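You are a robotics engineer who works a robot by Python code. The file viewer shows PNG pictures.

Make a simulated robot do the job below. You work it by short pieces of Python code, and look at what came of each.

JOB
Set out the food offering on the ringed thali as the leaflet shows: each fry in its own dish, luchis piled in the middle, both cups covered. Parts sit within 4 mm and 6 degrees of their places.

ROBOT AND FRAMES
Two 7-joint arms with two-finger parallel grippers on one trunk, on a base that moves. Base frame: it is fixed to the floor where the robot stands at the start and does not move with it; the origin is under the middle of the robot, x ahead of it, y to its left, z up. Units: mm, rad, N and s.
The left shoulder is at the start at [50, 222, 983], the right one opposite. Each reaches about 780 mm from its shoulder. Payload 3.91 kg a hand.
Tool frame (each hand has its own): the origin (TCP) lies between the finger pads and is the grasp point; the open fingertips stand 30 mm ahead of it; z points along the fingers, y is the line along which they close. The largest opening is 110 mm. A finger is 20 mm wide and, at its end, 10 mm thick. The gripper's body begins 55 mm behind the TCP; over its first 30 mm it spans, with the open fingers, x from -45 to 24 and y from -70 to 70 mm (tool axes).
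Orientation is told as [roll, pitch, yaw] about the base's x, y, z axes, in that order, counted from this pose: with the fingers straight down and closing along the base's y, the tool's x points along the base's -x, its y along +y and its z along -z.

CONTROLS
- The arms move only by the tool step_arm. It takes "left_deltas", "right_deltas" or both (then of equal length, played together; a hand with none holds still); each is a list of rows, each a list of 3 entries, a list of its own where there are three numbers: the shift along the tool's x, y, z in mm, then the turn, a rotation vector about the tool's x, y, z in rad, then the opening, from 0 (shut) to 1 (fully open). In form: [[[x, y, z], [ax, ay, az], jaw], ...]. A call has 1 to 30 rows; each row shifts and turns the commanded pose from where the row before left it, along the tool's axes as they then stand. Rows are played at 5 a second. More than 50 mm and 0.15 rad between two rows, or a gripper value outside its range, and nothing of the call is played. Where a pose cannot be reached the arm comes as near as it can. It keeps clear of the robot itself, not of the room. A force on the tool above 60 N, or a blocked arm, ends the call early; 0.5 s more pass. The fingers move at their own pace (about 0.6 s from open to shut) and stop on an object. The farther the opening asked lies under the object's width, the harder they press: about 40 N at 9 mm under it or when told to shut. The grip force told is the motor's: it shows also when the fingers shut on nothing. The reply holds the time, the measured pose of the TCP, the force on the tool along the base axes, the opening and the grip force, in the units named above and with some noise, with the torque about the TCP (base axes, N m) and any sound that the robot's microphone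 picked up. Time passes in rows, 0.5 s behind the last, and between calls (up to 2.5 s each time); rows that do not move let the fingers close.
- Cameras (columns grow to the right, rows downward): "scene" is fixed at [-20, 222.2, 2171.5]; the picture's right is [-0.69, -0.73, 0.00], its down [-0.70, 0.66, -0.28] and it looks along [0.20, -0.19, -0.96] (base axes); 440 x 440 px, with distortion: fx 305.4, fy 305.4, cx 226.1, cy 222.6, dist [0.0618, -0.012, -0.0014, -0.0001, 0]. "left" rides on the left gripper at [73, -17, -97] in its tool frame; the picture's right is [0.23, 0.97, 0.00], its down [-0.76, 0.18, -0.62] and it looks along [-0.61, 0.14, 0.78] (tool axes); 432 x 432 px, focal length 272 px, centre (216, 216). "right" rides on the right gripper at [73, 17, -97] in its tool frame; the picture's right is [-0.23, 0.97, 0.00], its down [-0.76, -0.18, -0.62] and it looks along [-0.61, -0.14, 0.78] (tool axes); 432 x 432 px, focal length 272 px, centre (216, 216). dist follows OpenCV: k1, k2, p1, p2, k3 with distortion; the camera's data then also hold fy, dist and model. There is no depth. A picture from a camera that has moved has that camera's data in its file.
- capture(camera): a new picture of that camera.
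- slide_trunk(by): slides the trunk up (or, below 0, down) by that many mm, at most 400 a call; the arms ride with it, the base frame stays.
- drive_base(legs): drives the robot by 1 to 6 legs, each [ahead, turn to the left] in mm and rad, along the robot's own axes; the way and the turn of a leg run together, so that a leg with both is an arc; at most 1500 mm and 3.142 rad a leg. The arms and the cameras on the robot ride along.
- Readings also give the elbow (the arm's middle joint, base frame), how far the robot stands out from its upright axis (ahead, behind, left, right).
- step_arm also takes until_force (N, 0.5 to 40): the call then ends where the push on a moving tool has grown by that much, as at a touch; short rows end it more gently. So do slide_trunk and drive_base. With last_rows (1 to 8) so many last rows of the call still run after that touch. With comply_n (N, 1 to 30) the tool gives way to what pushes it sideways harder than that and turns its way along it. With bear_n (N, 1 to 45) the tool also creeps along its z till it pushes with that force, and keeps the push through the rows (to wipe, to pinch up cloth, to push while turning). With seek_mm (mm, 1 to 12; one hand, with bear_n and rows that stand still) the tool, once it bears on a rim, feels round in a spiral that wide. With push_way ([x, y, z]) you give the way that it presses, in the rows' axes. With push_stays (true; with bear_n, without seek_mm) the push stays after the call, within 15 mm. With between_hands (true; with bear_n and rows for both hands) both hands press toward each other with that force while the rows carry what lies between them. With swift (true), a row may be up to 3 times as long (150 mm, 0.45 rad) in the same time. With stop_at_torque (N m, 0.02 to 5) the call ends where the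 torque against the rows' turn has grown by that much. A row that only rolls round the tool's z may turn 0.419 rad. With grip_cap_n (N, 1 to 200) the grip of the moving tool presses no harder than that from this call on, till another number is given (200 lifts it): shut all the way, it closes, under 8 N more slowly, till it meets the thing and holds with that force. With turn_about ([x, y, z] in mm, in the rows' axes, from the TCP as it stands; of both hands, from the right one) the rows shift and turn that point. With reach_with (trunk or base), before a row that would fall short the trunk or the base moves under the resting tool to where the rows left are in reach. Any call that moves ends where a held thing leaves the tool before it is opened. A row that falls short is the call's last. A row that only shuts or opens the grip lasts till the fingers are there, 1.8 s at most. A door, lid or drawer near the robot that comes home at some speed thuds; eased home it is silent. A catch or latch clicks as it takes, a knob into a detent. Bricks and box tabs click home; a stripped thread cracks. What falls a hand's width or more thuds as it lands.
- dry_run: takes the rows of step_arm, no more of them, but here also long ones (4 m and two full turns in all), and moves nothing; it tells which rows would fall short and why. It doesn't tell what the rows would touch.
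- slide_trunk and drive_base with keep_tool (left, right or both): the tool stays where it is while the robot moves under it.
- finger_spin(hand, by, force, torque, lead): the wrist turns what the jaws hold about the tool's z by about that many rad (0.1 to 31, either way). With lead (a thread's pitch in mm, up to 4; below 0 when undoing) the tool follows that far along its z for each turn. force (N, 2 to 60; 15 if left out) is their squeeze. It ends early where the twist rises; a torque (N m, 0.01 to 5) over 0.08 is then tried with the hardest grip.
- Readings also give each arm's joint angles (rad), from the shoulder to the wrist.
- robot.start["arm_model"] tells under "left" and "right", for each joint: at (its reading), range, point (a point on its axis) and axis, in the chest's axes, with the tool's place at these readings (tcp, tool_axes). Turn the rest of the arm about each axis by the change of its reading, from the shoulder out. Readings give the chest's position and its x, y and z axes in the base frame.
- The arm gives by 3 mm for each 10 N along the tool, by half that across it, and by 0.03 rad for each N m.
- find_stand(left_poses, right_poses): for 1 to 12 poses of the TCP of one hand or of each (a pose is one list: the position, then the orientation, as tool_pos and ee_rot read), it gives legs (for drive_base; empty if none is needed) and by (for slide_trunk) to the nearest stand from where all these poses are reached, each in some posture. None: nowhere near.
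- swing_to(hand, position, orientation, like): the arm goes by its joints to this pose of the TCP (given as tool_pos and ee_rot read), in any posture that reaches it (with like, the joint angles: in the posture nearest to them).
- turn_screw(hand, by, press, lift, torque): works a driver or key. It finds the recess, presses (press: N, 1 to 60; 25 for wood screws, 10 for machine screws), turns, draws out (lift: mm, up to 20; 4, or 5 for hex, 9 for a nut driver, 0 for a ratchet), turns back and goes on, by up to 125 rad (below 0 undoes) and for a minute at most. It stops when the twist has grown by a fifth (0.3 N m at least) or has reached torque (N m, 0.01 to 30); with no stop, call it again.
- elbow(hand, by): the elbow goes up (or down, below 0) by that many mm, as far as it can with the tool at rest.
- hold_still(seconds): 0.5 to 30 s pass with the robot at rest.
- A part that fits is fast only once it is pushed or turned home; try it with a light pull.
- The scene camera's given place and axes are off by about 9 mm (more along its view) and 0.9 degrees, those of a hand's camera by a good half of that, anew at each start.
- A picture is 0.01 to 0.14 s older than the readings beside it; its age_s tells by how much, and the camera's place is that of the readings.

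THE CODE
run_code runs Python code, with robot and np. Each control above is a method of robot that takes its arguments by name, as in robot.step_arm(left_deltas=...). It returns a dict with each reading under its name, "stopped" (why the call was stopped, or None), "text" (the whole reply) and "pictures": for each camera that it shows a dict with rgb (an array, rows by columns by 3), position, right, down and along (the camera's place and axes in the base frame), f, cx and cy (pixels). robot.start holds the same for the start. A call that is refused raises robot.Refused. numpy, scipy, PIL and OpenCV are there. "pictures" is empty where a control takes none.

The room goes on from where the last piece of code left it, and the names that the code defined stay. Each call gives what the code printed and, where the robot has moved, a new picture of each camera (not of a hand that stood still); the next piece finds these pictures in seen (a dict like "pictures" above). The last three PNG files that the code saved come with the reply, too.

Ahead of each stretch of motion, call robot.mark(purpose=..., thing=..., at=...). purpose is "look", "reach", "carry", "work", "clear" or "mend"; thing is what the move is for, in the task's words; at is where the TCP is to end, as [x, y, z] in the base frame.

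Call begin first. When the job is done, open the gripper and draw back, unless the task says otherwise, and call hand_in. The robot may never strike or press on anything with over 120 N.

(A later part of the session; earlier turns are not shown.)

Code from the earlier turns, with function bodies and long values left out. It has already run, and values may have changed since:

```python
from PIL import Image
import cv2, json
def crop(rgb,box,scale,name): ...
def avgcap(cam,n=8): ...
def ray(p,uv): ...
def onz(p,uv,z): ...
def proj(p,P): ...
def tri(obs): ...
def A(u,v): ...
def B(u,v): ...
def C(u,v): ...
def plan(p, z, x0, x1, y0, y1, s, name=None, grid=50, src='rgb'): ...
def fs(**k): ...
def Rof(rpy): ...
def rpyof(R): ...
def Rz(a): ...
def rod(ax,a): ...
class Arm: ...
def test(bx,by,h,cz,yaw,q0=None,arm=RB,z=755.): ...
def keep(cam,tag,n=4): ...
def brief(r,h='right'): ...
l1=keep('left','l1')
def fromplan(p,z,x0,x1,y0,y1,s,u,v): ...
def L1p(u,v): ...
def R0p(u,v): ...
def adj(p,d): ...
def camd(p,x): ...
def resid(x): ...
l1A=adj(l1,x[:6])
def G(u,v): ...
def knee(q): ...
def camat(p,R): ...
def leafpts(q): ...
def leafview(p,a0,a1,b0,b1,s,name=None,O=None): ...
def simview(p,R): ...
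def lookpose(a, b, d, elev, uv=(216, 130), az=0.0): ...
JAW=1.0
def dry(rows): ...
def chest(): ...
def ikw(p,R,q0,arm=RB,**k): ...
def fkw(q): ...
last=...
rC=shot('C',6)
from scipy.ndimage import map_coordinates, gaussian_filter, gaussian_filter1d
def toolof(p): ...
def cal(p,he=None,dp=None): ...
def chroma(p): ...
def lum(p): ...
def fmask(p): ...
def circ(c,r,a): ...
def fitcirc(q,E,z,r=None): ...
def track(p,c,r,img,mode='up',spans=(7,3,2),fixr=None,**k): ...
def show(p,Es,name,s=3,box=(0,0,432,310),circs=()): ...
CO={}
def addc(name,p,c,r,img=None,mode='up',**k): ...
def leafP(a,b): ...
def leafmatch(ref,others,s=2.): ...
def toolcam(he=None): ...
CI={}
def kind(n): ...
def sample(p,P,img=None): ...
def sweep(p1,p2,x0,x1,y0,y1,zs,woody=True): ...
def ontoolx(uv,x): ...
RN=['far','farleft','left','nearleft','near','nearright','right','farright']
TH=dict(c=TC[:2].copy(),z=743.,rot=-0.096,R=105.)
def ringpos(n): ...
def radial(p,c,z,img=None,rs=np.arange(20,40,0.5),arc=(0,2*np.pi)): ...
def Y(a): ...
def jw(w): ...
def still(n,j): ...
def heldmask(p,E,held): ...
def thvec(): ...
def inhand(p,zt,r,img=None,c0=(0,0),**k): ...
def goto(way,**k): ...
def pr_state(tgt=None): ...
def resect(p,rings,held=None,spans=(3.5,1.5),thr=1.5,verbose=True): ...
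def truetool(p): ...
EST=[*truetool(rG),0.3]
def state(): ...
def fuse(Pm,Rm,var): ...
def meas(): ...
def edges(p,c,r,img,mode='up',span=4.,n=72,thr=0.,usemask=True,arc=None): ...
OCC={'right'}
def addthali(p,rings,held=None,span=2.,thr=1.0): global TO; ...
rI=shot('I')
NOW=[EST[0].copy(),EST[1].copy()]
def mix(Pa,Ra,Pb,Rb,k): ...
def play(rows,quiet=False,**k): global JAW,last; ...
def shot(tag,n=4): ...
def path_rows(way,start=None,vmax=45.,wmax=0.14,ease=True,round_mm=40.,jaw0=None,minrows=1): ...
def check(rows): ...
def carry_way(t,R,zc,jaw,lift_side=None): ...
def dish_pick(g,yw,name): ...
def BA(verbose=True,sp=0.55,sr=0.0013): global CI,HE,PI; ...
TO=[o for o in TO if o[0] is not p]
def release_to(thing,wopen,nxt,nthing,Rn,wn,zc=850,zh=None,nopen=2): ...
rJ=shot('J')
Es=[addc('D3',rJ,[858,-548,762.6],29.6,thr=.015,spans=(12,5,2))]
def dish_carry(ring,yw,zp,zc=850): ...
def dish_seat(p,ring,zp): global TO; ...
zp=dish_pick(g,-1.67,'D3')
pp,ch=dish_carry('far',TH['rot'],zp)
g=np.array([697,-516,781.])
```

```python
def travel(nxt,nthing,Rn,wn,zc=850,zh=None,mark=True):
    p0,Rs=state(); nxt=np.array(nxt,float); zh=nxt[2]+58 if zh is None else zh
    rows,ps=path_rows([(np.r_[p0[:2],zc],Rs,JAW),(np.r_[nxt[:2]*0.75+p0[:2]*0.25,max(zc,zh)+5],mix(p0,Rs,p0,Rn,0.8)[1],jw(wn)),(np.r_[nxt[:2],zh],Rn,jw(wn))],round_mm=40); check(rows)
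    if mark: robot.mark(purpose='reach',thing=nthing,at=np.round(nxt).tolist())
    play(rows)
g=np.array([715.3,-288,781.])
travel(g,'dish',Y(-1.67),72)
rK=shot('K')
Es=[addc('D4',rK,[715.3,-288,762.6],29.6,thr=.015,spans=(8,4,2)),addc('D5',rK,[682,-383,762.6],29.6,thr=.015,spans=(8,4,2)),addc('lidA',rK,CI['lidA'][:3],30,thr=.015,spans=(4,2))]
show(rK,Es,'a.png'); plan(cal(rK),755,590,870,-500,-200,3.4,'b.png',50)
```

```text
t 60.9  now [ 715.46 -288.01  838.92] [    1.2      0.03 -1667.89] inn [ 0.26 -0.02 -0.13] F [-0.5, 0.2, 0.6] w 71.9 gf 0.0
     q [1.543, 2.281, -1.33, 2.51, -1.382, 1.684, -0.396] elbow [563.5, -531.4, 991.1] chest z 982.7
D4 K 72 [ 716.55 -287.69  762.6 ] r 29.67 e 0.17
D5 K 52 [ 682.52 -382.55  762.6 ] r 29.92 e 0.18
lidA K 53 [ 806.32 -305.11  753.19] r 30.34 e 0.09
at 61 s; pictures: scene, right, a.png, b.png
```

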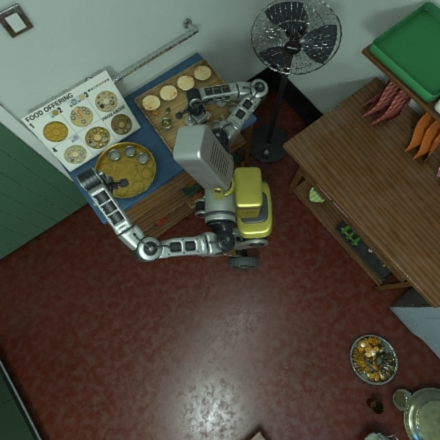

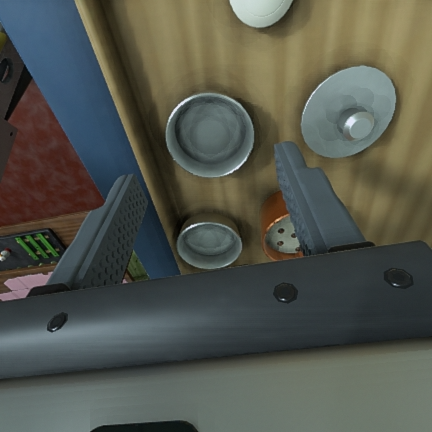

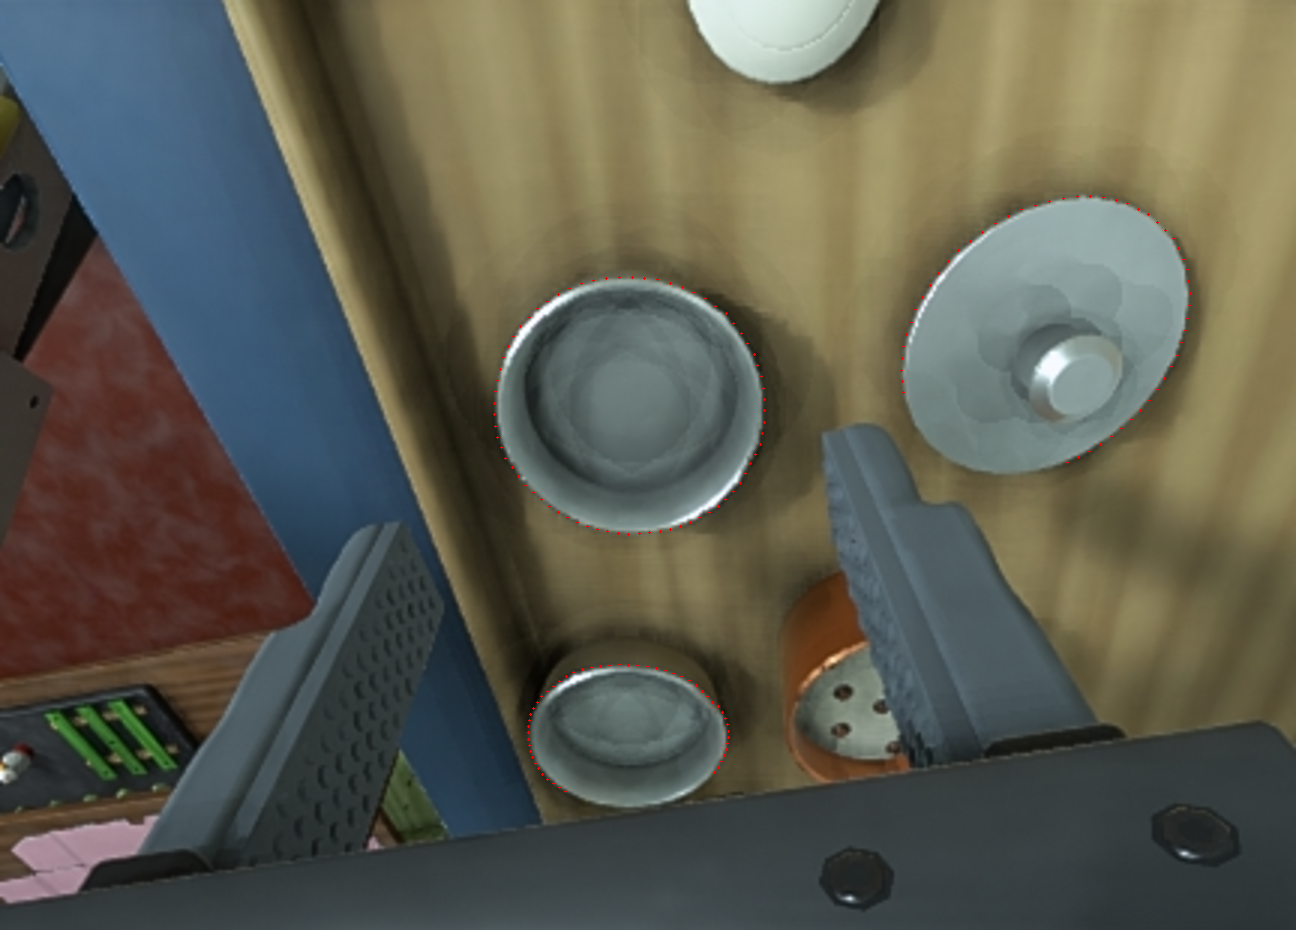

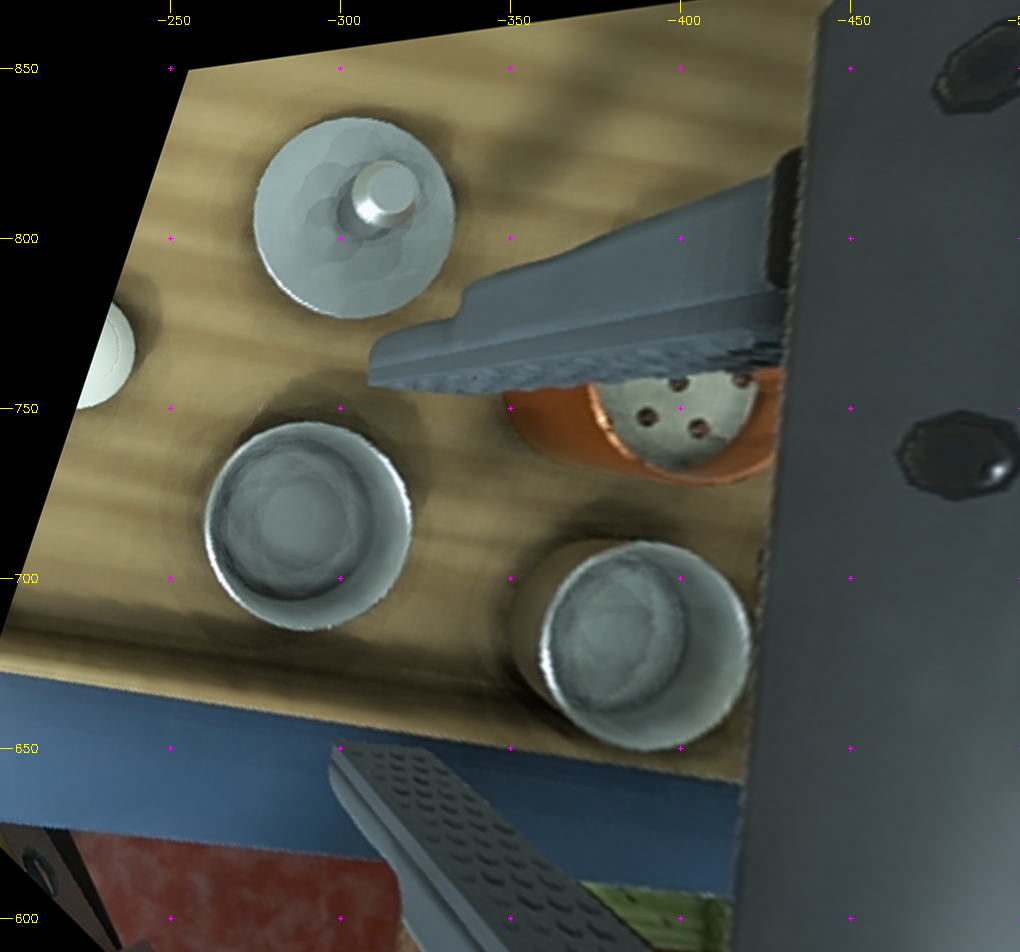

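```python
def dish_pick(g,yw,zturn=28):
    robot.mark(purpose='reach',thing='dish',at=np.round(g).tolist())
    rows,_=path_rows([(g+[0,0,zturn],Y(yw),JAW),(g,Y(yw),JAW)],vmax=32,wmax=0.15,round_mm=10); check(rows)
    play(rows+still(2,jw(48)),grip_cap_n=15,quiet=True)
    assert 52<last['right_width']<60 and not last['stopped']
    return NOW[0][2]
g=np.array([716.4,-287.7,781]); t=ringpos('farleft'); ywp=TH['rot']+np.pi/4-np.pi
rows,_=path_rows([(g+[0,0,28],Y(-2.72),.6),(g,Y(-2.72),.6),(g+[0,0,69],Y(-2.72),.6),([t[0],t[1],850],Y(ywp),.6),([t[0],t[1],778],Y(ywp),.6)],round_mm=0,vmax=45,wmax=0.25,ease=False); check(rows)
zp=dish_pick(g,-2.72)
pp,ch=dish_carry('farleft',ywp,zp)
d=dish_seat(pp,'farleft',zp)
```

```text
Traceback (most recent call last):
  File "code40", line 9, in <module>
    rows,_=path_rows([(g+[0,0,28],Y(-2.72),.6),(g,Y(-2.72),.6),(g+[0,0,69],Y(-2.72),.6),([t[0],t[1],850],Y(ywp),.6),([t[0],t[1],778],Y(ywp),.6)],round_mm=0,vmax=45,wmax=0.25,ease=False); check(rows)
                                                                                                                                                                                           ~~~~~^^^^^^
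  File "code33", line 63, in check
    if 'every row is in reach' not in txt: raise RuntimeError(txt)
                                           ^^^^^^^^^^^^^^^^^^^^^^^
RuntimeError: right hand would fall short: row 5 (row 5: joint 4 at its end (1 is at the shoulder); short by 20.0 mm and 0.07 rad; another posture of the arm reaches the last pose; with reach_with the robot looks for a place from which the rows are in reach)
at 61 s; pictures: scene
```

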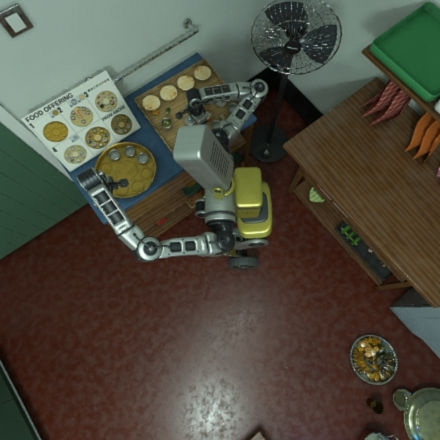

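```python
def trunk(by,**k):
    global last
    last=robot.slide_trunk(by=by,**k); Pm,Rm=meas()
    pred=EST[0]+(0 if k.get('keep_tool') else np.array([0,0,by])); print('trunk',last['stopped'],'meas-pred',Pm-pred,'chest',last['chest position'],'base',last['robot x, y, heading'],'q',last['right_joint angles'])
    EST[0],EST[1]=mix(pred,EST[1],Pm,Rm,0.7); NOW[:]=[EST[0].copy(),EST[1].copy()]
robot.mark(purpose='reach',thing='dish',at=np.round(g).tolist())
trunk(55)
way=[(g+[12,-2,85],Y(-1.95),JAW),(g+[12,-2,50],Y(-2.45),JAW),(g+[0,0,24],Y(-2.72),JAW),(g,Y(-2.72),JAW)]
rows,_=path_rows(way+[(g+[0,0,25],Y(-2.72),.6),(g+[18,12,69],Y(-2.72),.6),([t[0],t[1],850],Y(ywp),.6),([t[0],t[1],778],Y(ywp),.6)],round_mm=0,vmax=35,wmax=0.25,ease=False); dry(rows)
```

```text
trunk None meas-pred [-0.71  0.32 -0.25] chest [307.7, -126.7, 1039.3] base [309.0, -124.3, 0.838] q [1.573, 2.276, -1.351, 2.512, -1.393, 1.703, -0.393]
24 rows: every row is in reach
at 62 s; pictures: scene, right, left
```

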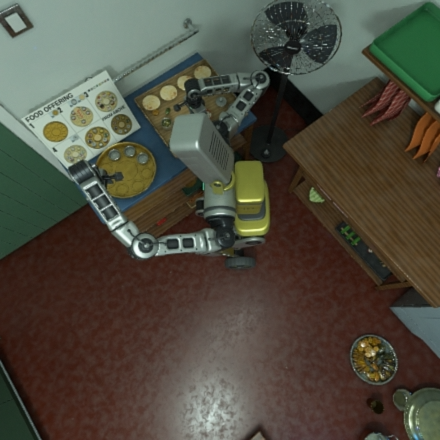

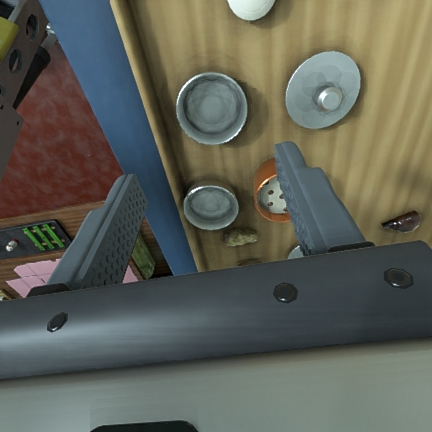

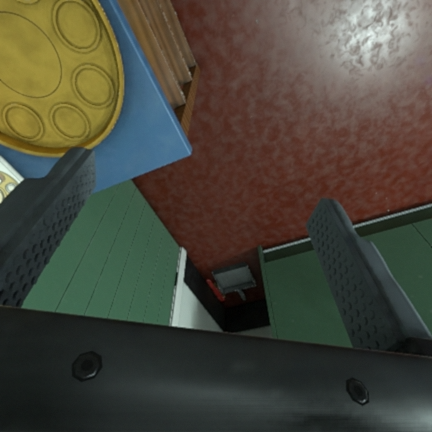

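```python
rK2=shot('K2')
addc('D4',rK2,[716.4,-287.7,762.6],29.6,thr=.015,spans=(4,2)); addc('D5',rK2,[682.5,-382.5,762.6],29.6,thr=.015,spans=(4,2))
rows,_=path_rows(way,vmax=32,wmax=0.14,round_mm=14); check(rows)
play(rows+still(2,jw(48)),grip_cap_n=15)
assert 52<last['right_width']<60 and not last['stopped']
zp=NOW[0][2]
def dish_carry(ring,yw,zp,zc=850,bulge=(0,0),pre=12):
    t=np.r_[ringpos(ring)[:2],zp-1.9]
    robot.mark(purpose='carry',thing='dish',at=np.round(t).tolist())
    w=carry_way(t+[0,0,pre],Y(yw),zc,JAW)
    if any(bulge): w=[(state()[0]+[0,0,24],w[0][1],JAW),(w[0][0]+[*bulge,0],w[0][1],JAW)]+w[1:]
    rows,ps=path_rows(w,round_mm=36); check(rows); play(rows)
    p=shot(ring+'_pre'); Es=resect(p,RN+['ctr'],held=(31,17,36))
    c,r,e,n=inhand(p,zp-CI['D2'][2],29.6,thr=.015,spans=(5,2)); P,R=truetool(p)
    show(p,Es,'a.png',circs=[(P+R@c,r)]); return p,c
pp,ch=dish_carry('farleft',ywp,zp,bulge=(20,14))
```

```text
D4 K2 72 [ 716.26 -286.89  762.6 ] r 29.63 e 0.15
D5 K2 72 [ 682.58 -381.54  762.6 ] r 30.05 e 0.26
t 66.9  now [ 716.92 -287.66  781.18] [    0.97    -1.93 -2721.81] inn [0.86 0.06 0.29] F [-0.1, 0.4, 0.4] w 54.9 gf 12.1
     q [1.497, 2.231, -1.876, 2.48, -1.833, 1.318, 0.693] elbow [574.3, -528.5, 1047.8] chest z 1042.9
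t 70.8  now [893.23 185.81 791.31] [   -0.1     -0.14 -2458.17] inn [-0.35 -1.23  0.05] F [0.3, 0.0, -1.1] w 54.9 gf 11.6
     q [1.454, 0.26, -1.52, 0.515, -1.642, 1.48, 0.408] elbow [743.2, -62.4, 1008.3] chest z 1040.8
   resect farleft_pre [('far', 'out', 14), ('farleft', 'out', 24), ('left', 'out', 11)] dp [-0.66  0.24 -0.61] [-0.32 -0.28 -1.46] cost 4.9
at 71 s; pictures: scene, right, a.png
```

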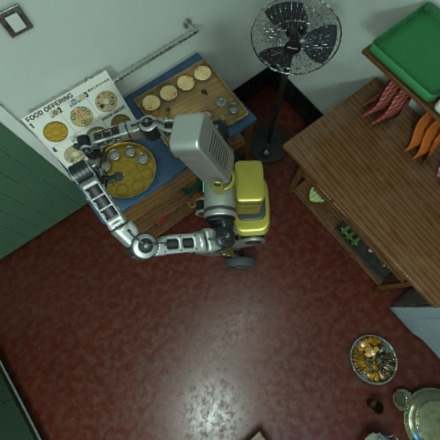

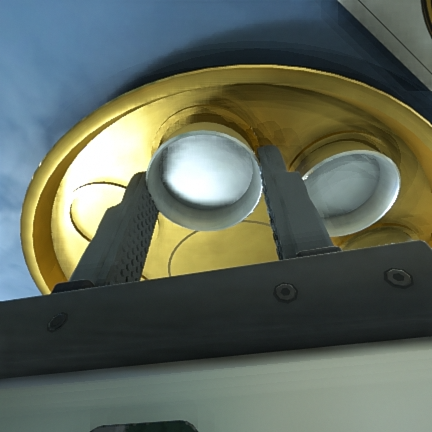

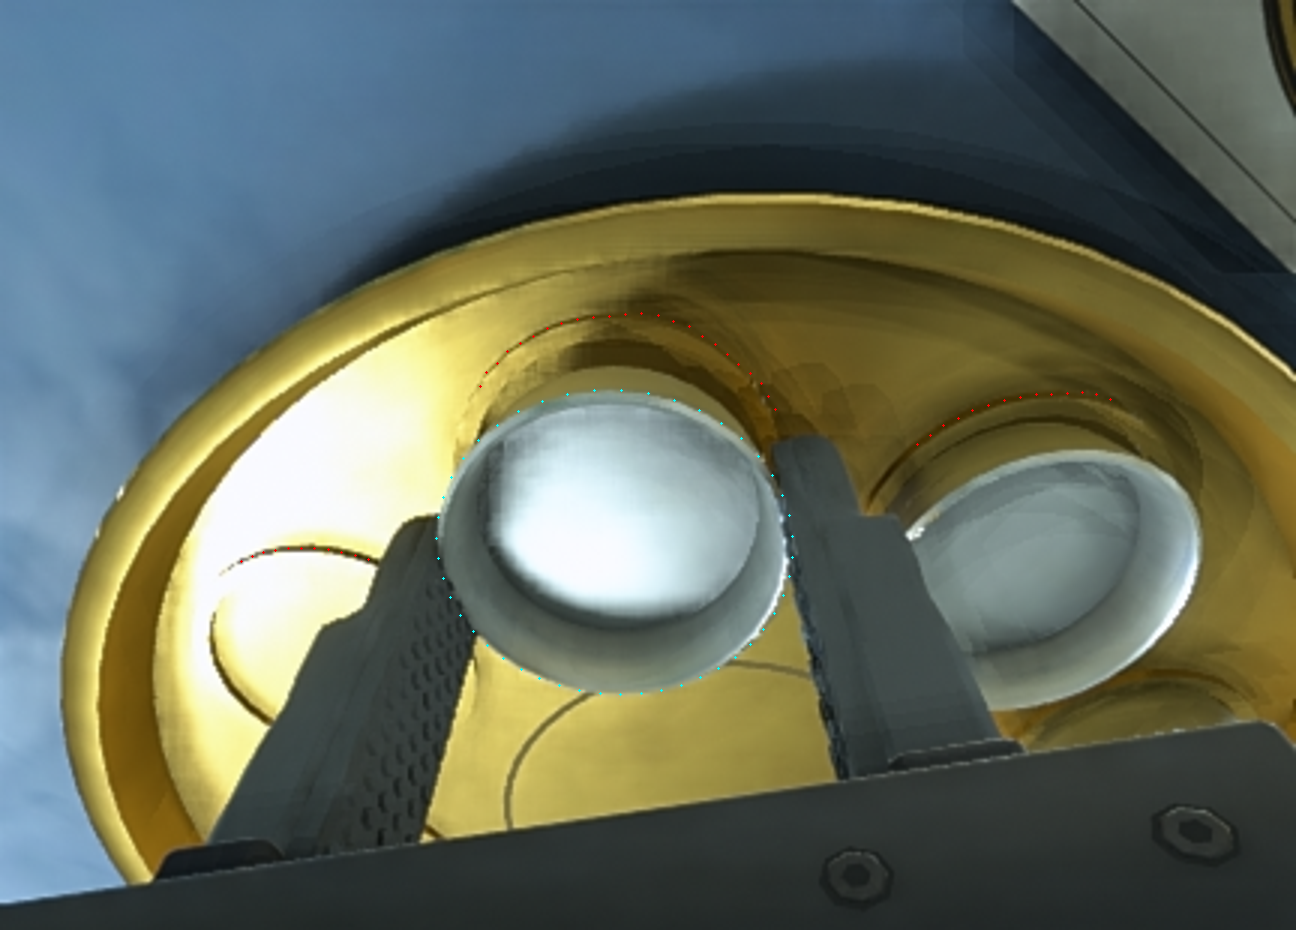

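```python
addc('fardish',pp,ringpos('far')+[0,0,17.7],29.6,thr=.015,spans=(3,2))
BA(verbose=False)
d=dish_seat(pp,'farleft',zp)
```

```text
fardish farleft_pre 28 [914.07 111.6  762.45] r 29.57 e 0.08
cost 116.6 HE [-2.59  5.37  0.28] [ 5.59 -0.09 -4.8 ] sd [0.39 0.26 0.54] [1.06 1.74 1.69] finger [ 9.88  0.93 30.05] dish r,z [ 29.25 762.49] [0.13 0.85]
thali [813.53 121.63 744.69 -10.3  103.03  27.3   31.23   1.55  54.88] sd [0.32 0.33 0.68 0.18 0.21 0.14 0.1  0.24 0.12]
   dish-ring [-1.19 -0.38 27.44] in hand [-0.14 -0.34 18.59] r 29.48 n 46
t 72.9 STOPPED: stopped in row 3 (right hand): the force on the tool changed by as much as was asked; the commanded pose now lies on the row's line, as far along as the tool got now [894.97 185.86 780.13] [    1.07    -5.77 -2454.99] inn [ 0.43 -0.76  0.59] F [0.0, 0.5, -0.1] w 54.6 gf 12.0
    ["stopped in row 3 (right hand): the force on the tool changed by as much as was asked; the commanded pose now lies on the row's line, as far along as the tool got"]
   seated: dish-ring [ 0.42 -0.62 16.48] in hand moved [-0.42 -0.08  0.  ] r 29.64
at 73 s; pictures: scene, right
```

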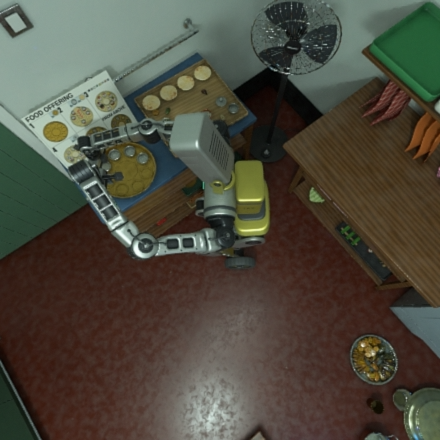

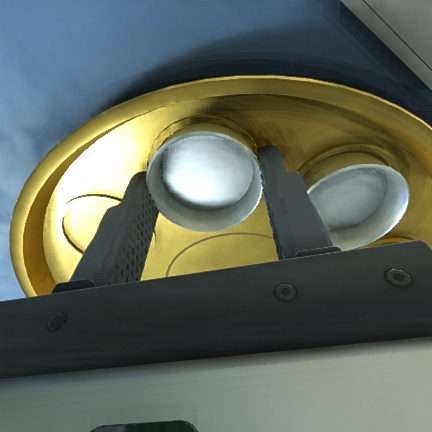

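```python
nU=np.array([np.cos(-0.106),np.sin(-0.106),0]); nV=np.array([-nU[1],nU[0],0])
def xsec(p,u0,u1,v0,v1,z,img=None):
    us=np.arange(u0,u1,0.25); vs=np.arange(v0,v1,1.)
    P=us[:,None,None]*nU+vs[None,:,None]*nV+[0,0,z]; val,ok=sample(p,P.reshape(-1,3),img)
    val=val.reshape(len(us),-1); ok=ok.reshape(len(us),-1); return us,np.where(ok.any(1),(val*ok).sum(1)/np.maximum(ok.sum(1),1),np.nan)
for p,v in((rK,(-190,-160)),(rK2,(-190,-160)),(rC,(-130,-100)),(rK,(-260,-240)),(rK2,(-260,-240)),(rK2,(-320,-300))):
    us,c=xsec(p,660,720,*v,760,chroma(p)); gr=gaussian_filter1d(np.nan_to_num(c),2,order=1); j=np.argmax(gr); q=cal(p)['position']
    print(p['tag'],v,'outer u at z760 %.1f'%us[j],'cam u,z %.0f %.0f'%(q@nU,q[2]))
im1=plan(cal(rK2),760,610,800,-480,-290,3.2,None,25); im2=plan(cal(l1,np.array([0.2,-1,3,0.002,-0.001,0])) if False else l1A,760,610,800,-480,-290,3.2,None,25)
Image.fromarray(np.hstack([im1,im2])).save('a.png')
im1=plan(cal(rC),760,640,830,-270,-80,3.2,None,25); im2=plan(cal(rI),752,640,830,-520,-330,3.2,None,25)
Image.fromarray(np.hstack([im1,im2])).save('b.png')
print(np.array([682.6,-382,0])@nU,np.array([716.4,-287.7,0])@nU)
```

```text
K (-190, -160) outer u at z760 689.0 cam u,z 763 936
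K2 (-190, -160) outer u at z760 688.8 cam u,z 763 991
C (-130, -100) outer u at z760 693.5 cam u,z 887 1043
K (-260, -240) outer u at z760 694.8 cam u,z 763 936
K2 (-260, -240) outer u at z760 685.2 cam u,z 763 991
K2 (-320, -300) outer u at z760 682.5 cam u,z 763 991
719.1849571204414 742.8181547407586
at 73 s; pictures: a.png, b.png
```

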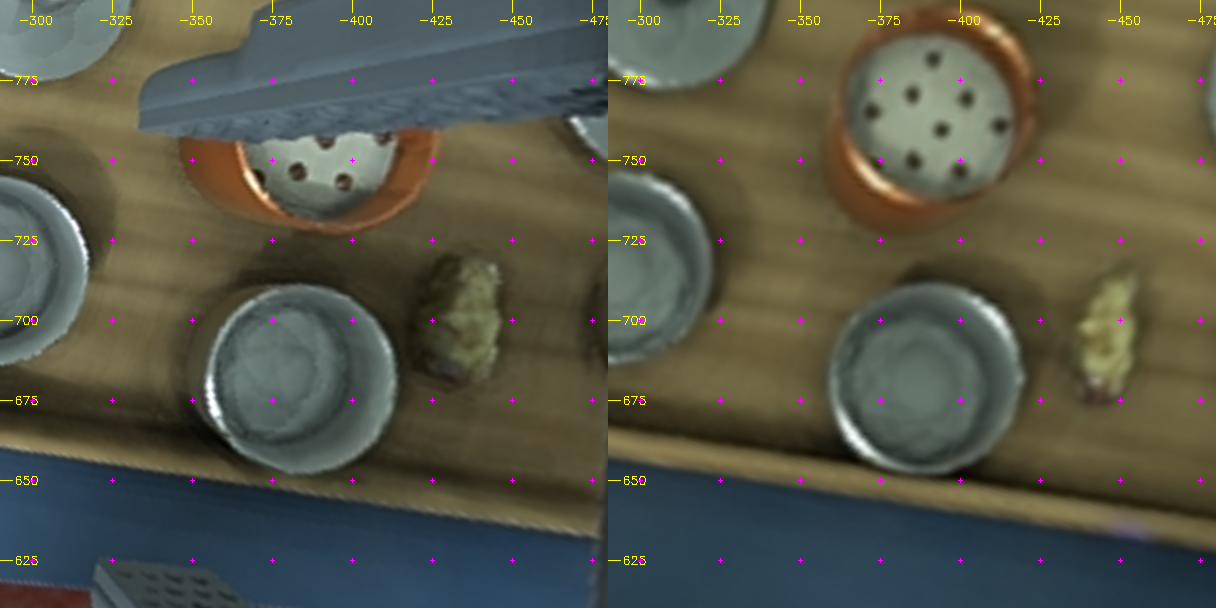

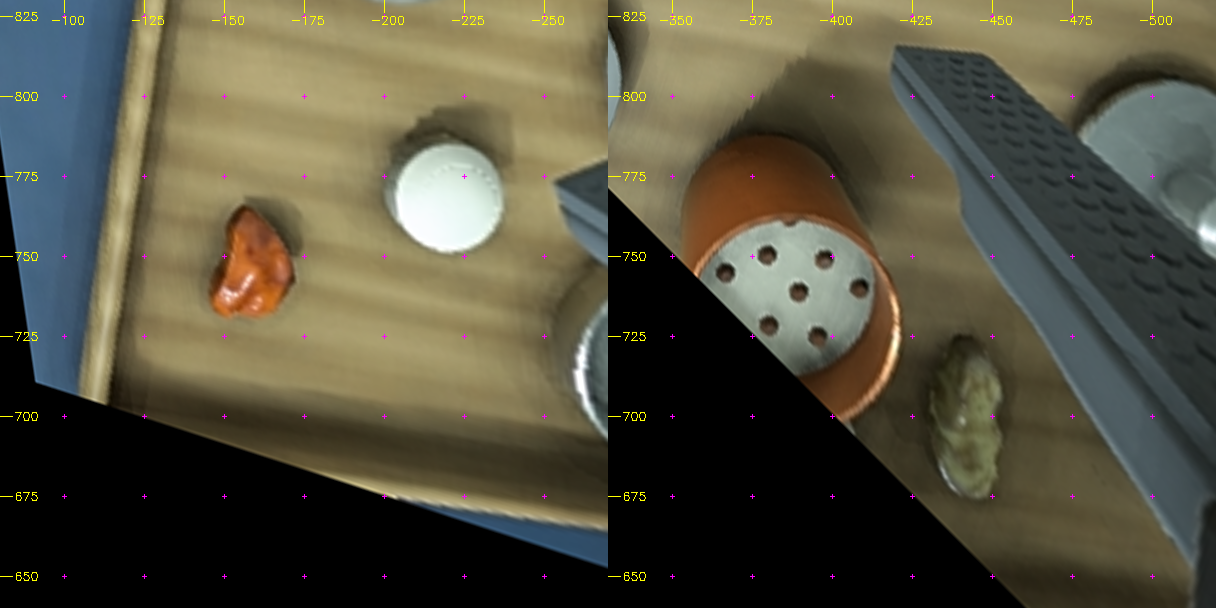

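```python
OCC.add('farleft')
p0,Rs=state()
robot.mark(purpose='clear',thing='dish',at=np.round(p0+[0,0,140]).tolist())
play(still(2,jw(68)),quiet=True)
trunk(140)
pL=shot('lift4'); resect(pL,RN+['ctr']); 
for n in('farleft','far','farright','right'): addc(n+'dish',pL,ringpos(n)+[0,0,17.5],29.6,thr=.015,spans=(3,2)); print('    ring',ringpos(n))
g=np.array([682.6,-382,781.])
def glide(nxt,Rn,wn,zh,via=()):
    p0,Rs=state(); nxt=np.array(nxt,float)
    rows,ps=path_rows(list(via)+[(np.r_[nxt[:2]*0.8+p0[:2]*0.2,zh+22],mix(p0,Rs,p0,Rn,0.85)[1],jw(wn)),(np.r_[nxt[:2],zh],Rn,jw(wn))],round_mm=40); return rows
rows=glide(g,Y(-3.49),68,835)
r2_,_=path_rows([(g,Y(-3.49),.6)],start=(g+[0,0,54],Y(-3.49)),ease=False)
dry(rows+r2_)
```

```text
t 73.6  now [895.74 186.12 779.82] [    0.79    -5.6  -2456.11] inn [ 1.27  0.43 -0.51] F [-0.5, -0.5, -0.6] w 67.5 gf 0.0
trunk None meas-pred [ 0.11  0.36 -2.87] chest [307.3, -125.9, 1179.7] base [309.0, -124.3, 0.838] q [1.438, 0.223, -1.536, 0.436, -1.628, 1.459, 0.365]
   resect lift4 [('far', 'out', 23), ('farleft', 'out', 16), ('left', 'in', 18), ('left', 'out', 24), ('near', 'in', 24), ('near', 'out', 24), ('nearright', 'out', 24), ('right', 'out', 9), ('ctr', 'c', 63)] dp [-0.2  -0.06 -0.95] [-1.84 -0.22  0.12] cost 9.1
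farleftdish lift4 72 [894.75 186.41 762.19] r 29.14 e 0.19
    ring [893.49 186.61 744.69]
fardish lift4 55 [914.66 111.41 762.19] r 29.73 e 0.11
    ring [916.02 111.04 744.69]
farrightdish lift4 0 [878.51  41.67 762.19] r 29.60 e 9.00
    ring [878.51  41.67 744.69]
rightdish lift4 26 [803.33  20.66 762.19] r 30.00 e 0.12
    ring [802.94  19.14 744.69]
19 rows: every row is in reach
at 76 s; pictures: scene, right, left
```

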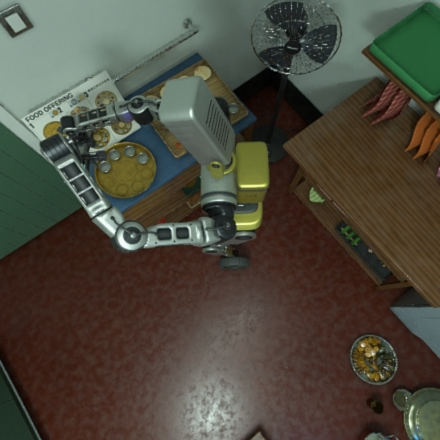

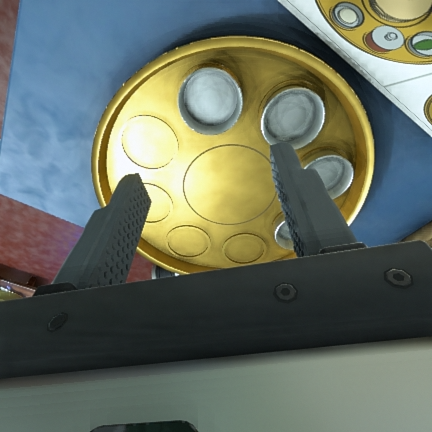

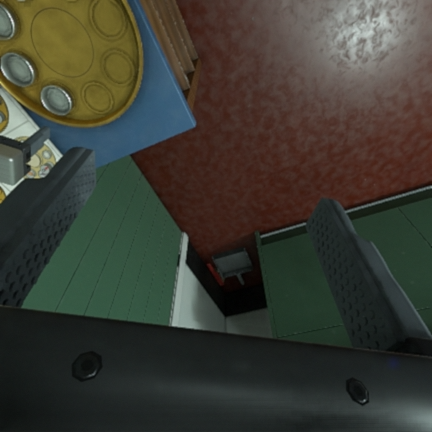

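```python
robot.mark(purpose='reach',thing='dish',at=np.round(g).tolist())
play(rows)
rL=shot('L')
E=addc('D5',rL,[682.6,-382,762.5],29.6,thr=.015,spans=(6,3,2))
def fingers_on(im,g,yw,w,x0,x1,y0,y1,s,t=10):
    R=Y(yw)
    for sg in(-1,1):
        pts=np.array([np.array(g)+R@[sx*10,sg*(w/2+d),0] for sx,d in((-1,0),(1,0),(1,t),(-1,t))])
        cv2.polylines(im,[np.round(np.stack([(y1-pts[:,1])*s,(x1-pts[:,0])*s],1)).astype(np.int32)],True,(255,0,0),1)
    return im
box=(620,790,-480,-300,5.5)
Image.fromarray(fingers_on(plan(cal(rL),757,*box,None,25),g,-3.49,68,*box)).save('a.png')
```

```text
t 79.8  now [ 680.83 -381.82  835.16] [  -2.3     0.13 2791.76] inn [-2.94  0.3   0.26] F [1.0, 0.3, 0.1] w 67.5 gf 0.0
     q [0.955, 2.227, -2.087, 2.307, -2.091, 0.586, 1.44] elbow [594.5, -512.7, 1270.1] chest z 1179.3
D5 L 72 [ 684.11 -381.53  762.5 ] r 29.66 e 0.14
at 80 s; pictures: scene, right, a.png
```

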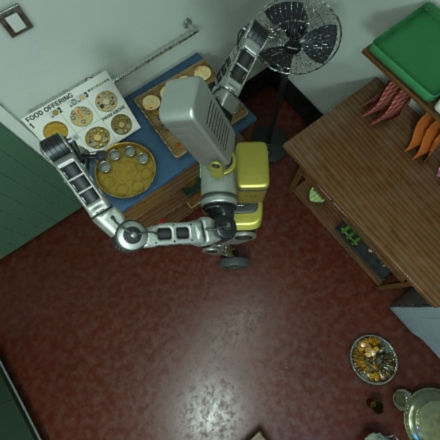

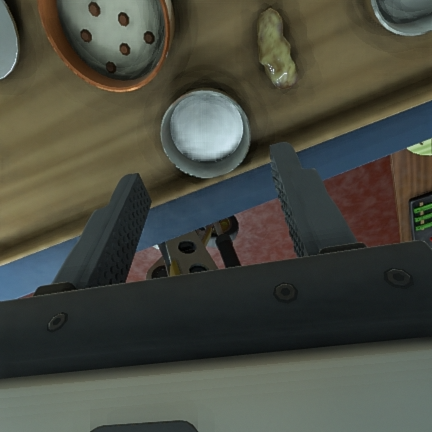

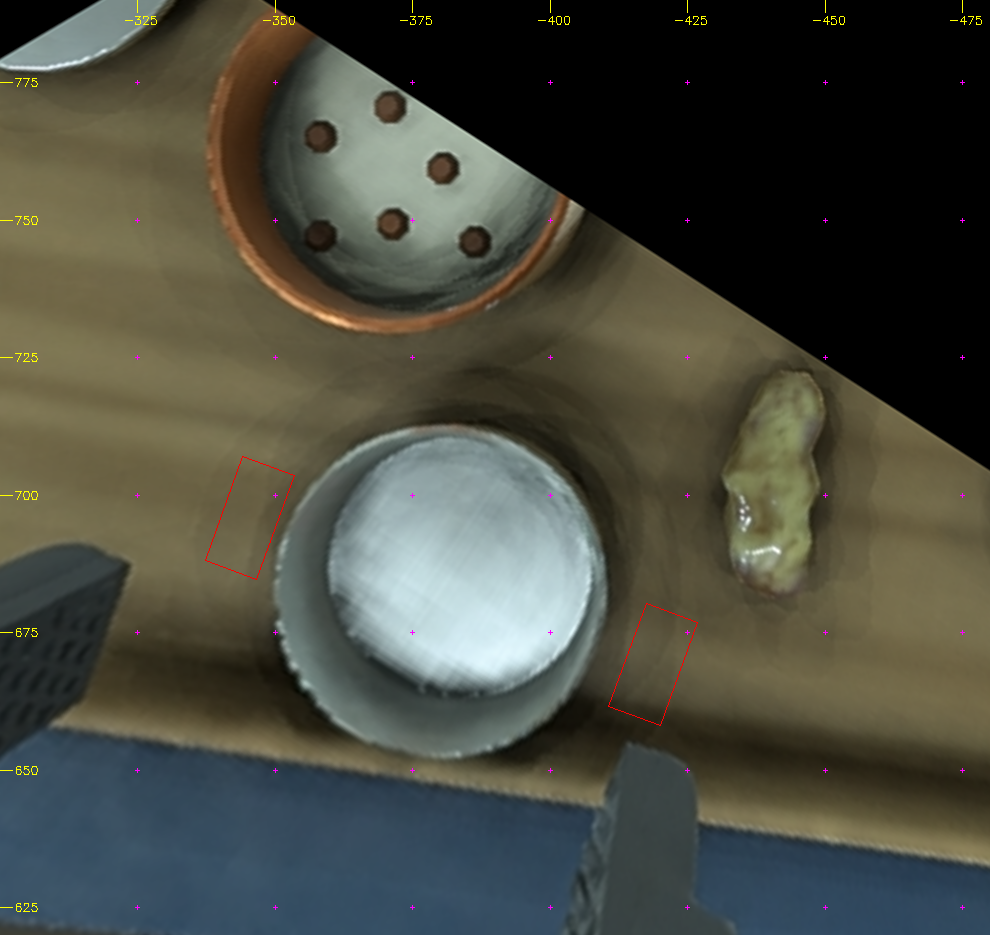

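```python
g=np.array([683.4,-381.7,781.]); t=ringpos('near'); ywp=TH['rot']-np.pi
rows,_=path_rows([(g,Y(-3.44),.6),(g+[0,0,69],Y(-3.44),.6),([t[0],t[1],850],Y(ywp),.6),([t[0],t[1],778],Y(ywp),.6)],round_mm=0,vmax=45,wmax=0.25,ease=False); check(rows)
zp=dish_pick(g,-3.44)
pp,ch=dish_carry('near',ywp,zp,zc=855)
d=dish_seat(pp,'near',zp)
```

```text
t 82.7  now [ 682.36 -380.51  780.78] [  -4.02    0.67 2840.66] inn [-1.73  1.99 -0.36] F [1.3, 0.1, 0.6] w 56.5 gf 11.5
t 86.8  now [711.19 132.41 790.33] [   0.94    0.06 3036.55] inn [ 0.25  0.32 -0.92] F [1.1, -0.3, -0.8] w 56.5 gf 12.3
     q [1.183, 0.489, -1.677, 1.422, -1.88, 1.246, 1.946] elbow [763.9, -135.5, 1076.4] chest z 1182.2
   resect near_pre [('nearleft', 'in', 24), ('nearleft', 'out', 24), ('near', 'out', 10), ('nearright', 'in', 24), ('nearright', 'out', 18), ('ctr', 'c', 23)] dp [ 0.05  0.31 -0.95] [-1.15  0.12 -1.37] cost 8.3
   dish-ring [ 1.02  0.79 26.47] in hand [ 0.76 -0.42 18.2 ] r 29.74 n 46
t 87.9  now [710.59 131.95 779.96] [   0.88    1.15 3037.27] inn [0.85 0.74 0.15] F [0.2, -0.2, 0.7] w 56.5 gf 11.8
   seated: dish-ring [ 0.31 -0.05 16.3 ] in hand moved [0.06 0.06 0.  ] r 29.74
at 88 s; pictures: scene, right, a.png
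```

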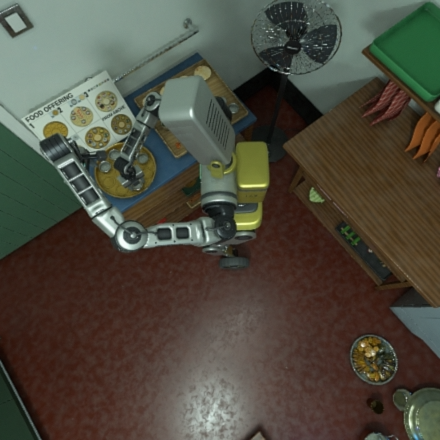

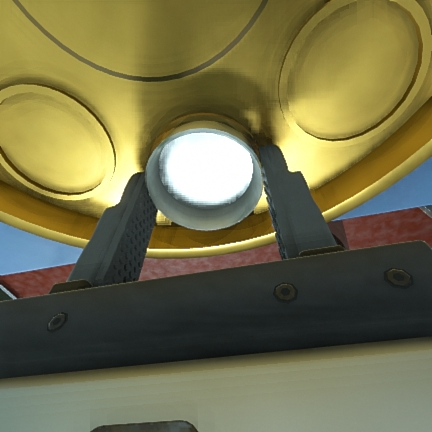

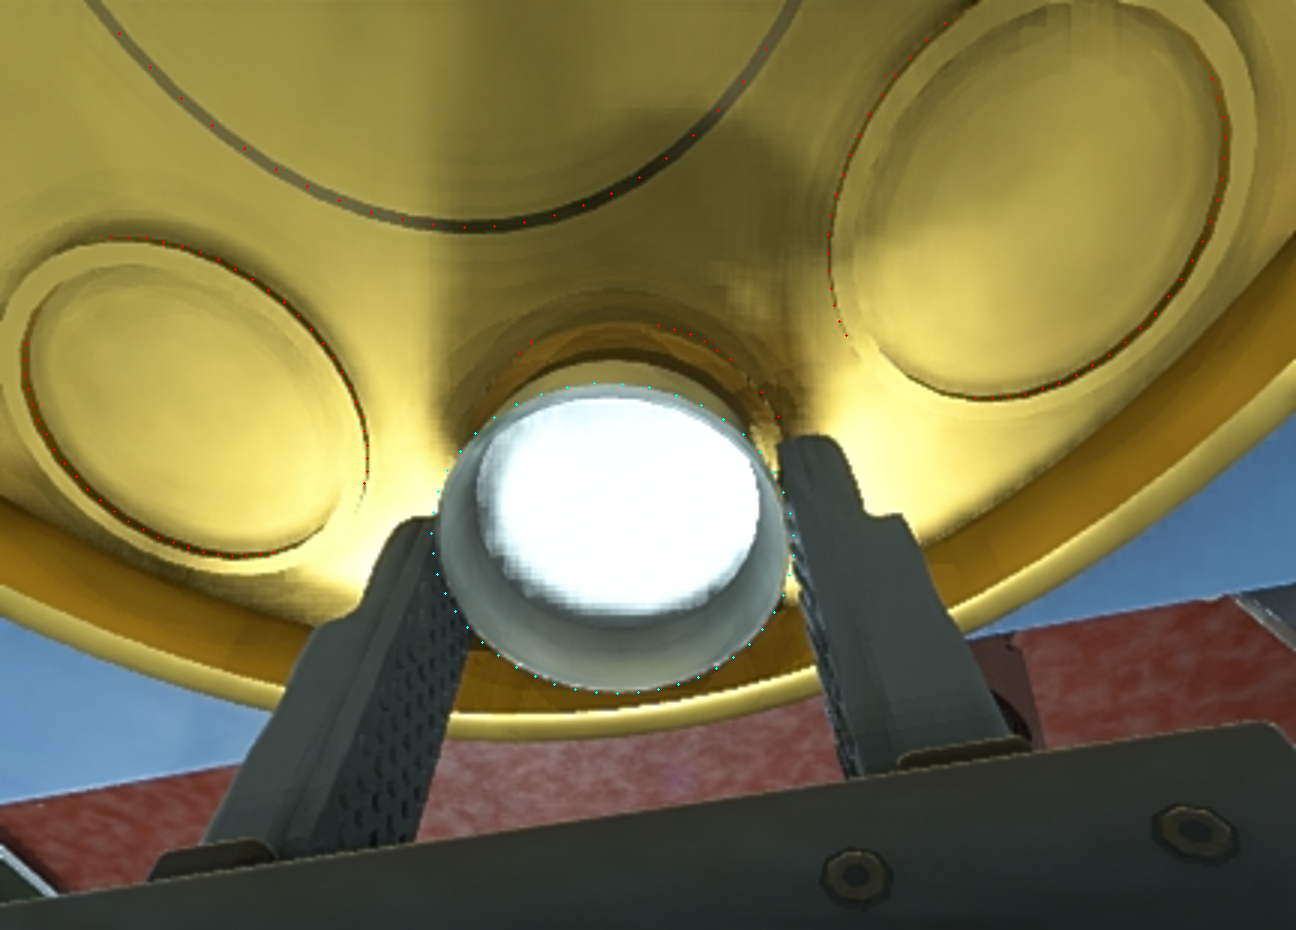

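```python
OCC.add('near')
p0,Rs=state(); g=np.array([697,-516,781.])
robot.mark(purpose='clear',thing='dish',at=np.round(p0+[0,0,70]).tolist())
play(still(2,jw(68)),quiet=True)
p0,Rs=state()
rows,ps=path_rows([(np.r_[p0[:2],850],Rs,JAW),([760,-200,858],Y(-2.65),jw(70)),(np.r_[g[:2]+[10,70],855],Y(-2.2),jw(70)),(np.r_[g[:2],838],Y(-2.1),jw(70))]); check(rows)
robot.mark(purpose='reach',thing='dish',at=np.round(g).tolist())
play(rows)
rM=shot('M')
E=addc('D6',rM,[697,-516,762.5],29.6,thr=.015,spans=(12,5,2)); addc('lidB',rM,[776.3,-501.7,753.2],30,thr=.015,spans=(4,2))
c,r,e=fitcirc(cal(rM),E,762.5); g=np.r_[c[:2],781]
box=(610,810,-600,-410,5)
Image.fromarray(fingers_on(plan(cal(rM),757,*box,None,25),g,-2.1,70,*box)).save('a.png')
```

```text
t 88.6  now [710.67 132.02 779.98] [   0.98    1.3  3037.22] inn [0.63 0.55 0.12] F [0.2, -0.2, -0.9] w 68.5 gf 0.0
t 93.1  now [ 696.39 -516.19  838.29] [   -2.49     1.76 -2100.03] inn [-1.01 -0.32  0.48] F [-0.1, -0.3, -0.6] w 69.8 gf 0.1
     q [1.028, 2.372, -2.189, 1.911, -1.388, 0.524, -0.911] elbow [549.1, -516.2, 1275.9] chest z 1180.7
D6 M 72 [ 697.06 -516.61  762.5 ] r 29.60 e 0.15
lidB M 41 [ 777.57 -502.25  753.2 ] r 30.34 e 0.06
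at 93 s; pictures: scene, right, a.png
```

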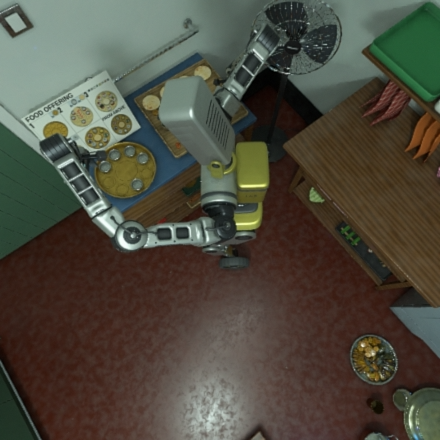

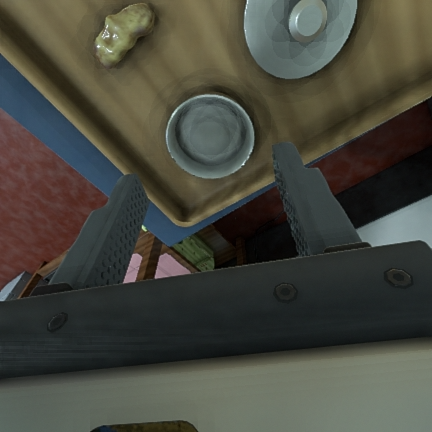

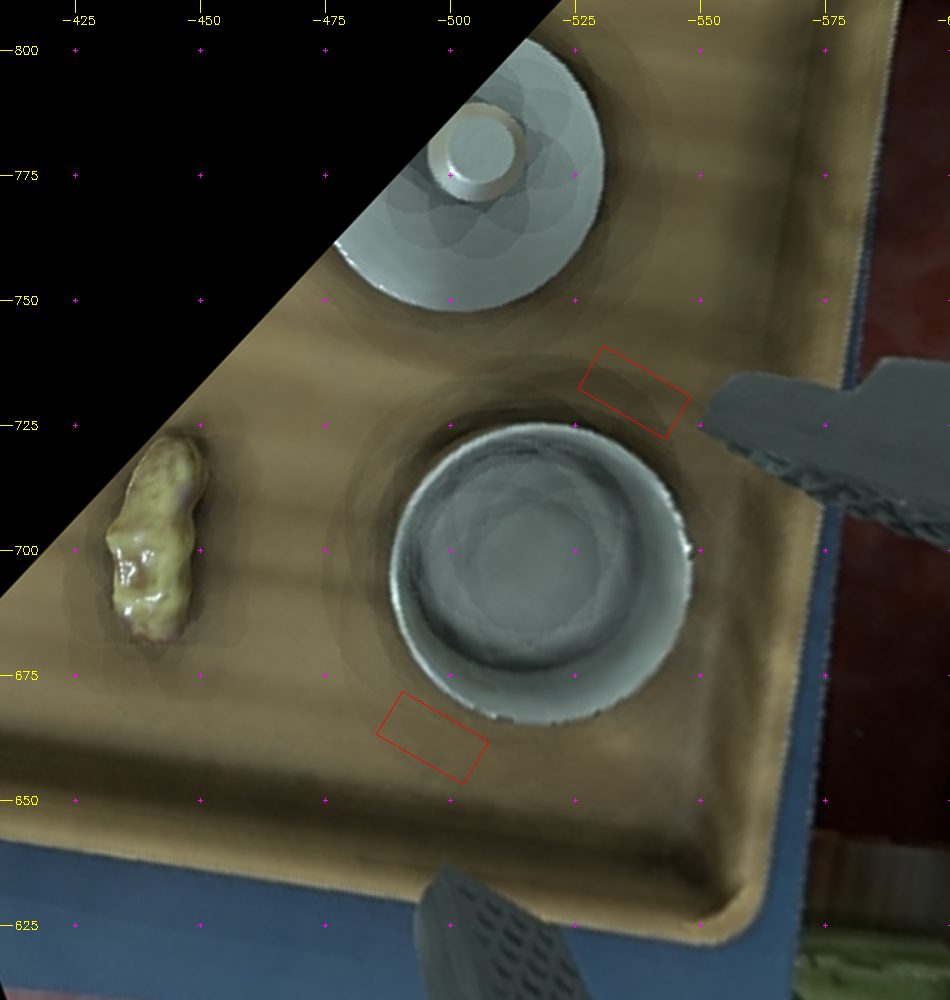

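```python
t=ringpos('left'); ywp=TH['rot']-np.pi/2
rows,_=path_rows([(g,Y(-2.1),.6),(g+[0,0,69],Y(-2.1),.6),([t[0],t[1],936],Y(ywp),.6)],round_mm=0,vmax=45,wmax=0.25,ease=False); check(rows)
zp=dish_pick(g,-2.1)
robot.mark(purpose='carry',thing='dish',at=[round(t[0]),round(t[1]),779])
p0,Rs=state()
rows,_=path_rows([(np.r_[p0[:2],858],Rs,JAW),([t[0],t[1],938],Y(ywp),JAW)],round_mm=40); check(rows); play(rows)
trunk(-140)
pp=shot('left_pre'); Es=resect(pp,RN+['ctr'],held=(31,17,36)); show(pp,Es,'a.png')
P,R=truetool(pp); c,r,e,n=inhand(pp,zp-CI['D2'][2],29.6,thr=.015,spans=(5,2)); print(P+R@c-t,r)
```

```text
t 96.2  now [ 695.73 -515.93  780.41] [    2.51    -0.18 -2100.79] inn [-2.22  1.14 -0.98] F [0.3, -0.7, 1.0] w 56.0 gf 11.7
t 100.9  now [824.56 224.39 938.56] [    0.46     1.06 -1676.66] inn [0.74 0.45 0.94] F [-0.4, 0.2, -0.1] w 56.0 gf 12.3
     q [1.381, 0.201, -1.286, 0.7, -1.878, 1.581, -0.155] elbow [729.9, -47.3, 1129.3] chest z 1181.1
trunk None meas-pred [0.19 0.41 1.82] chest [308.9, -126.3, 1043.1] base [308.9, -124.3, 0.838] q [1.381, 0.202, -1.292, 0.7, -1.873, 1.58, -0.155]
   resect left_pre [('farleft', 'out', 14), ('left', 'out', 22), ('nearleft', 'out', 11)] dp [ 0.7  -0.27  0.07] [-0.24 -1.46 -0.34] cost 2.7
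[ 0.55 -0.83 37.04] 29.628530130140433
at 103 s; pictures: scene, right, left, a.png
```

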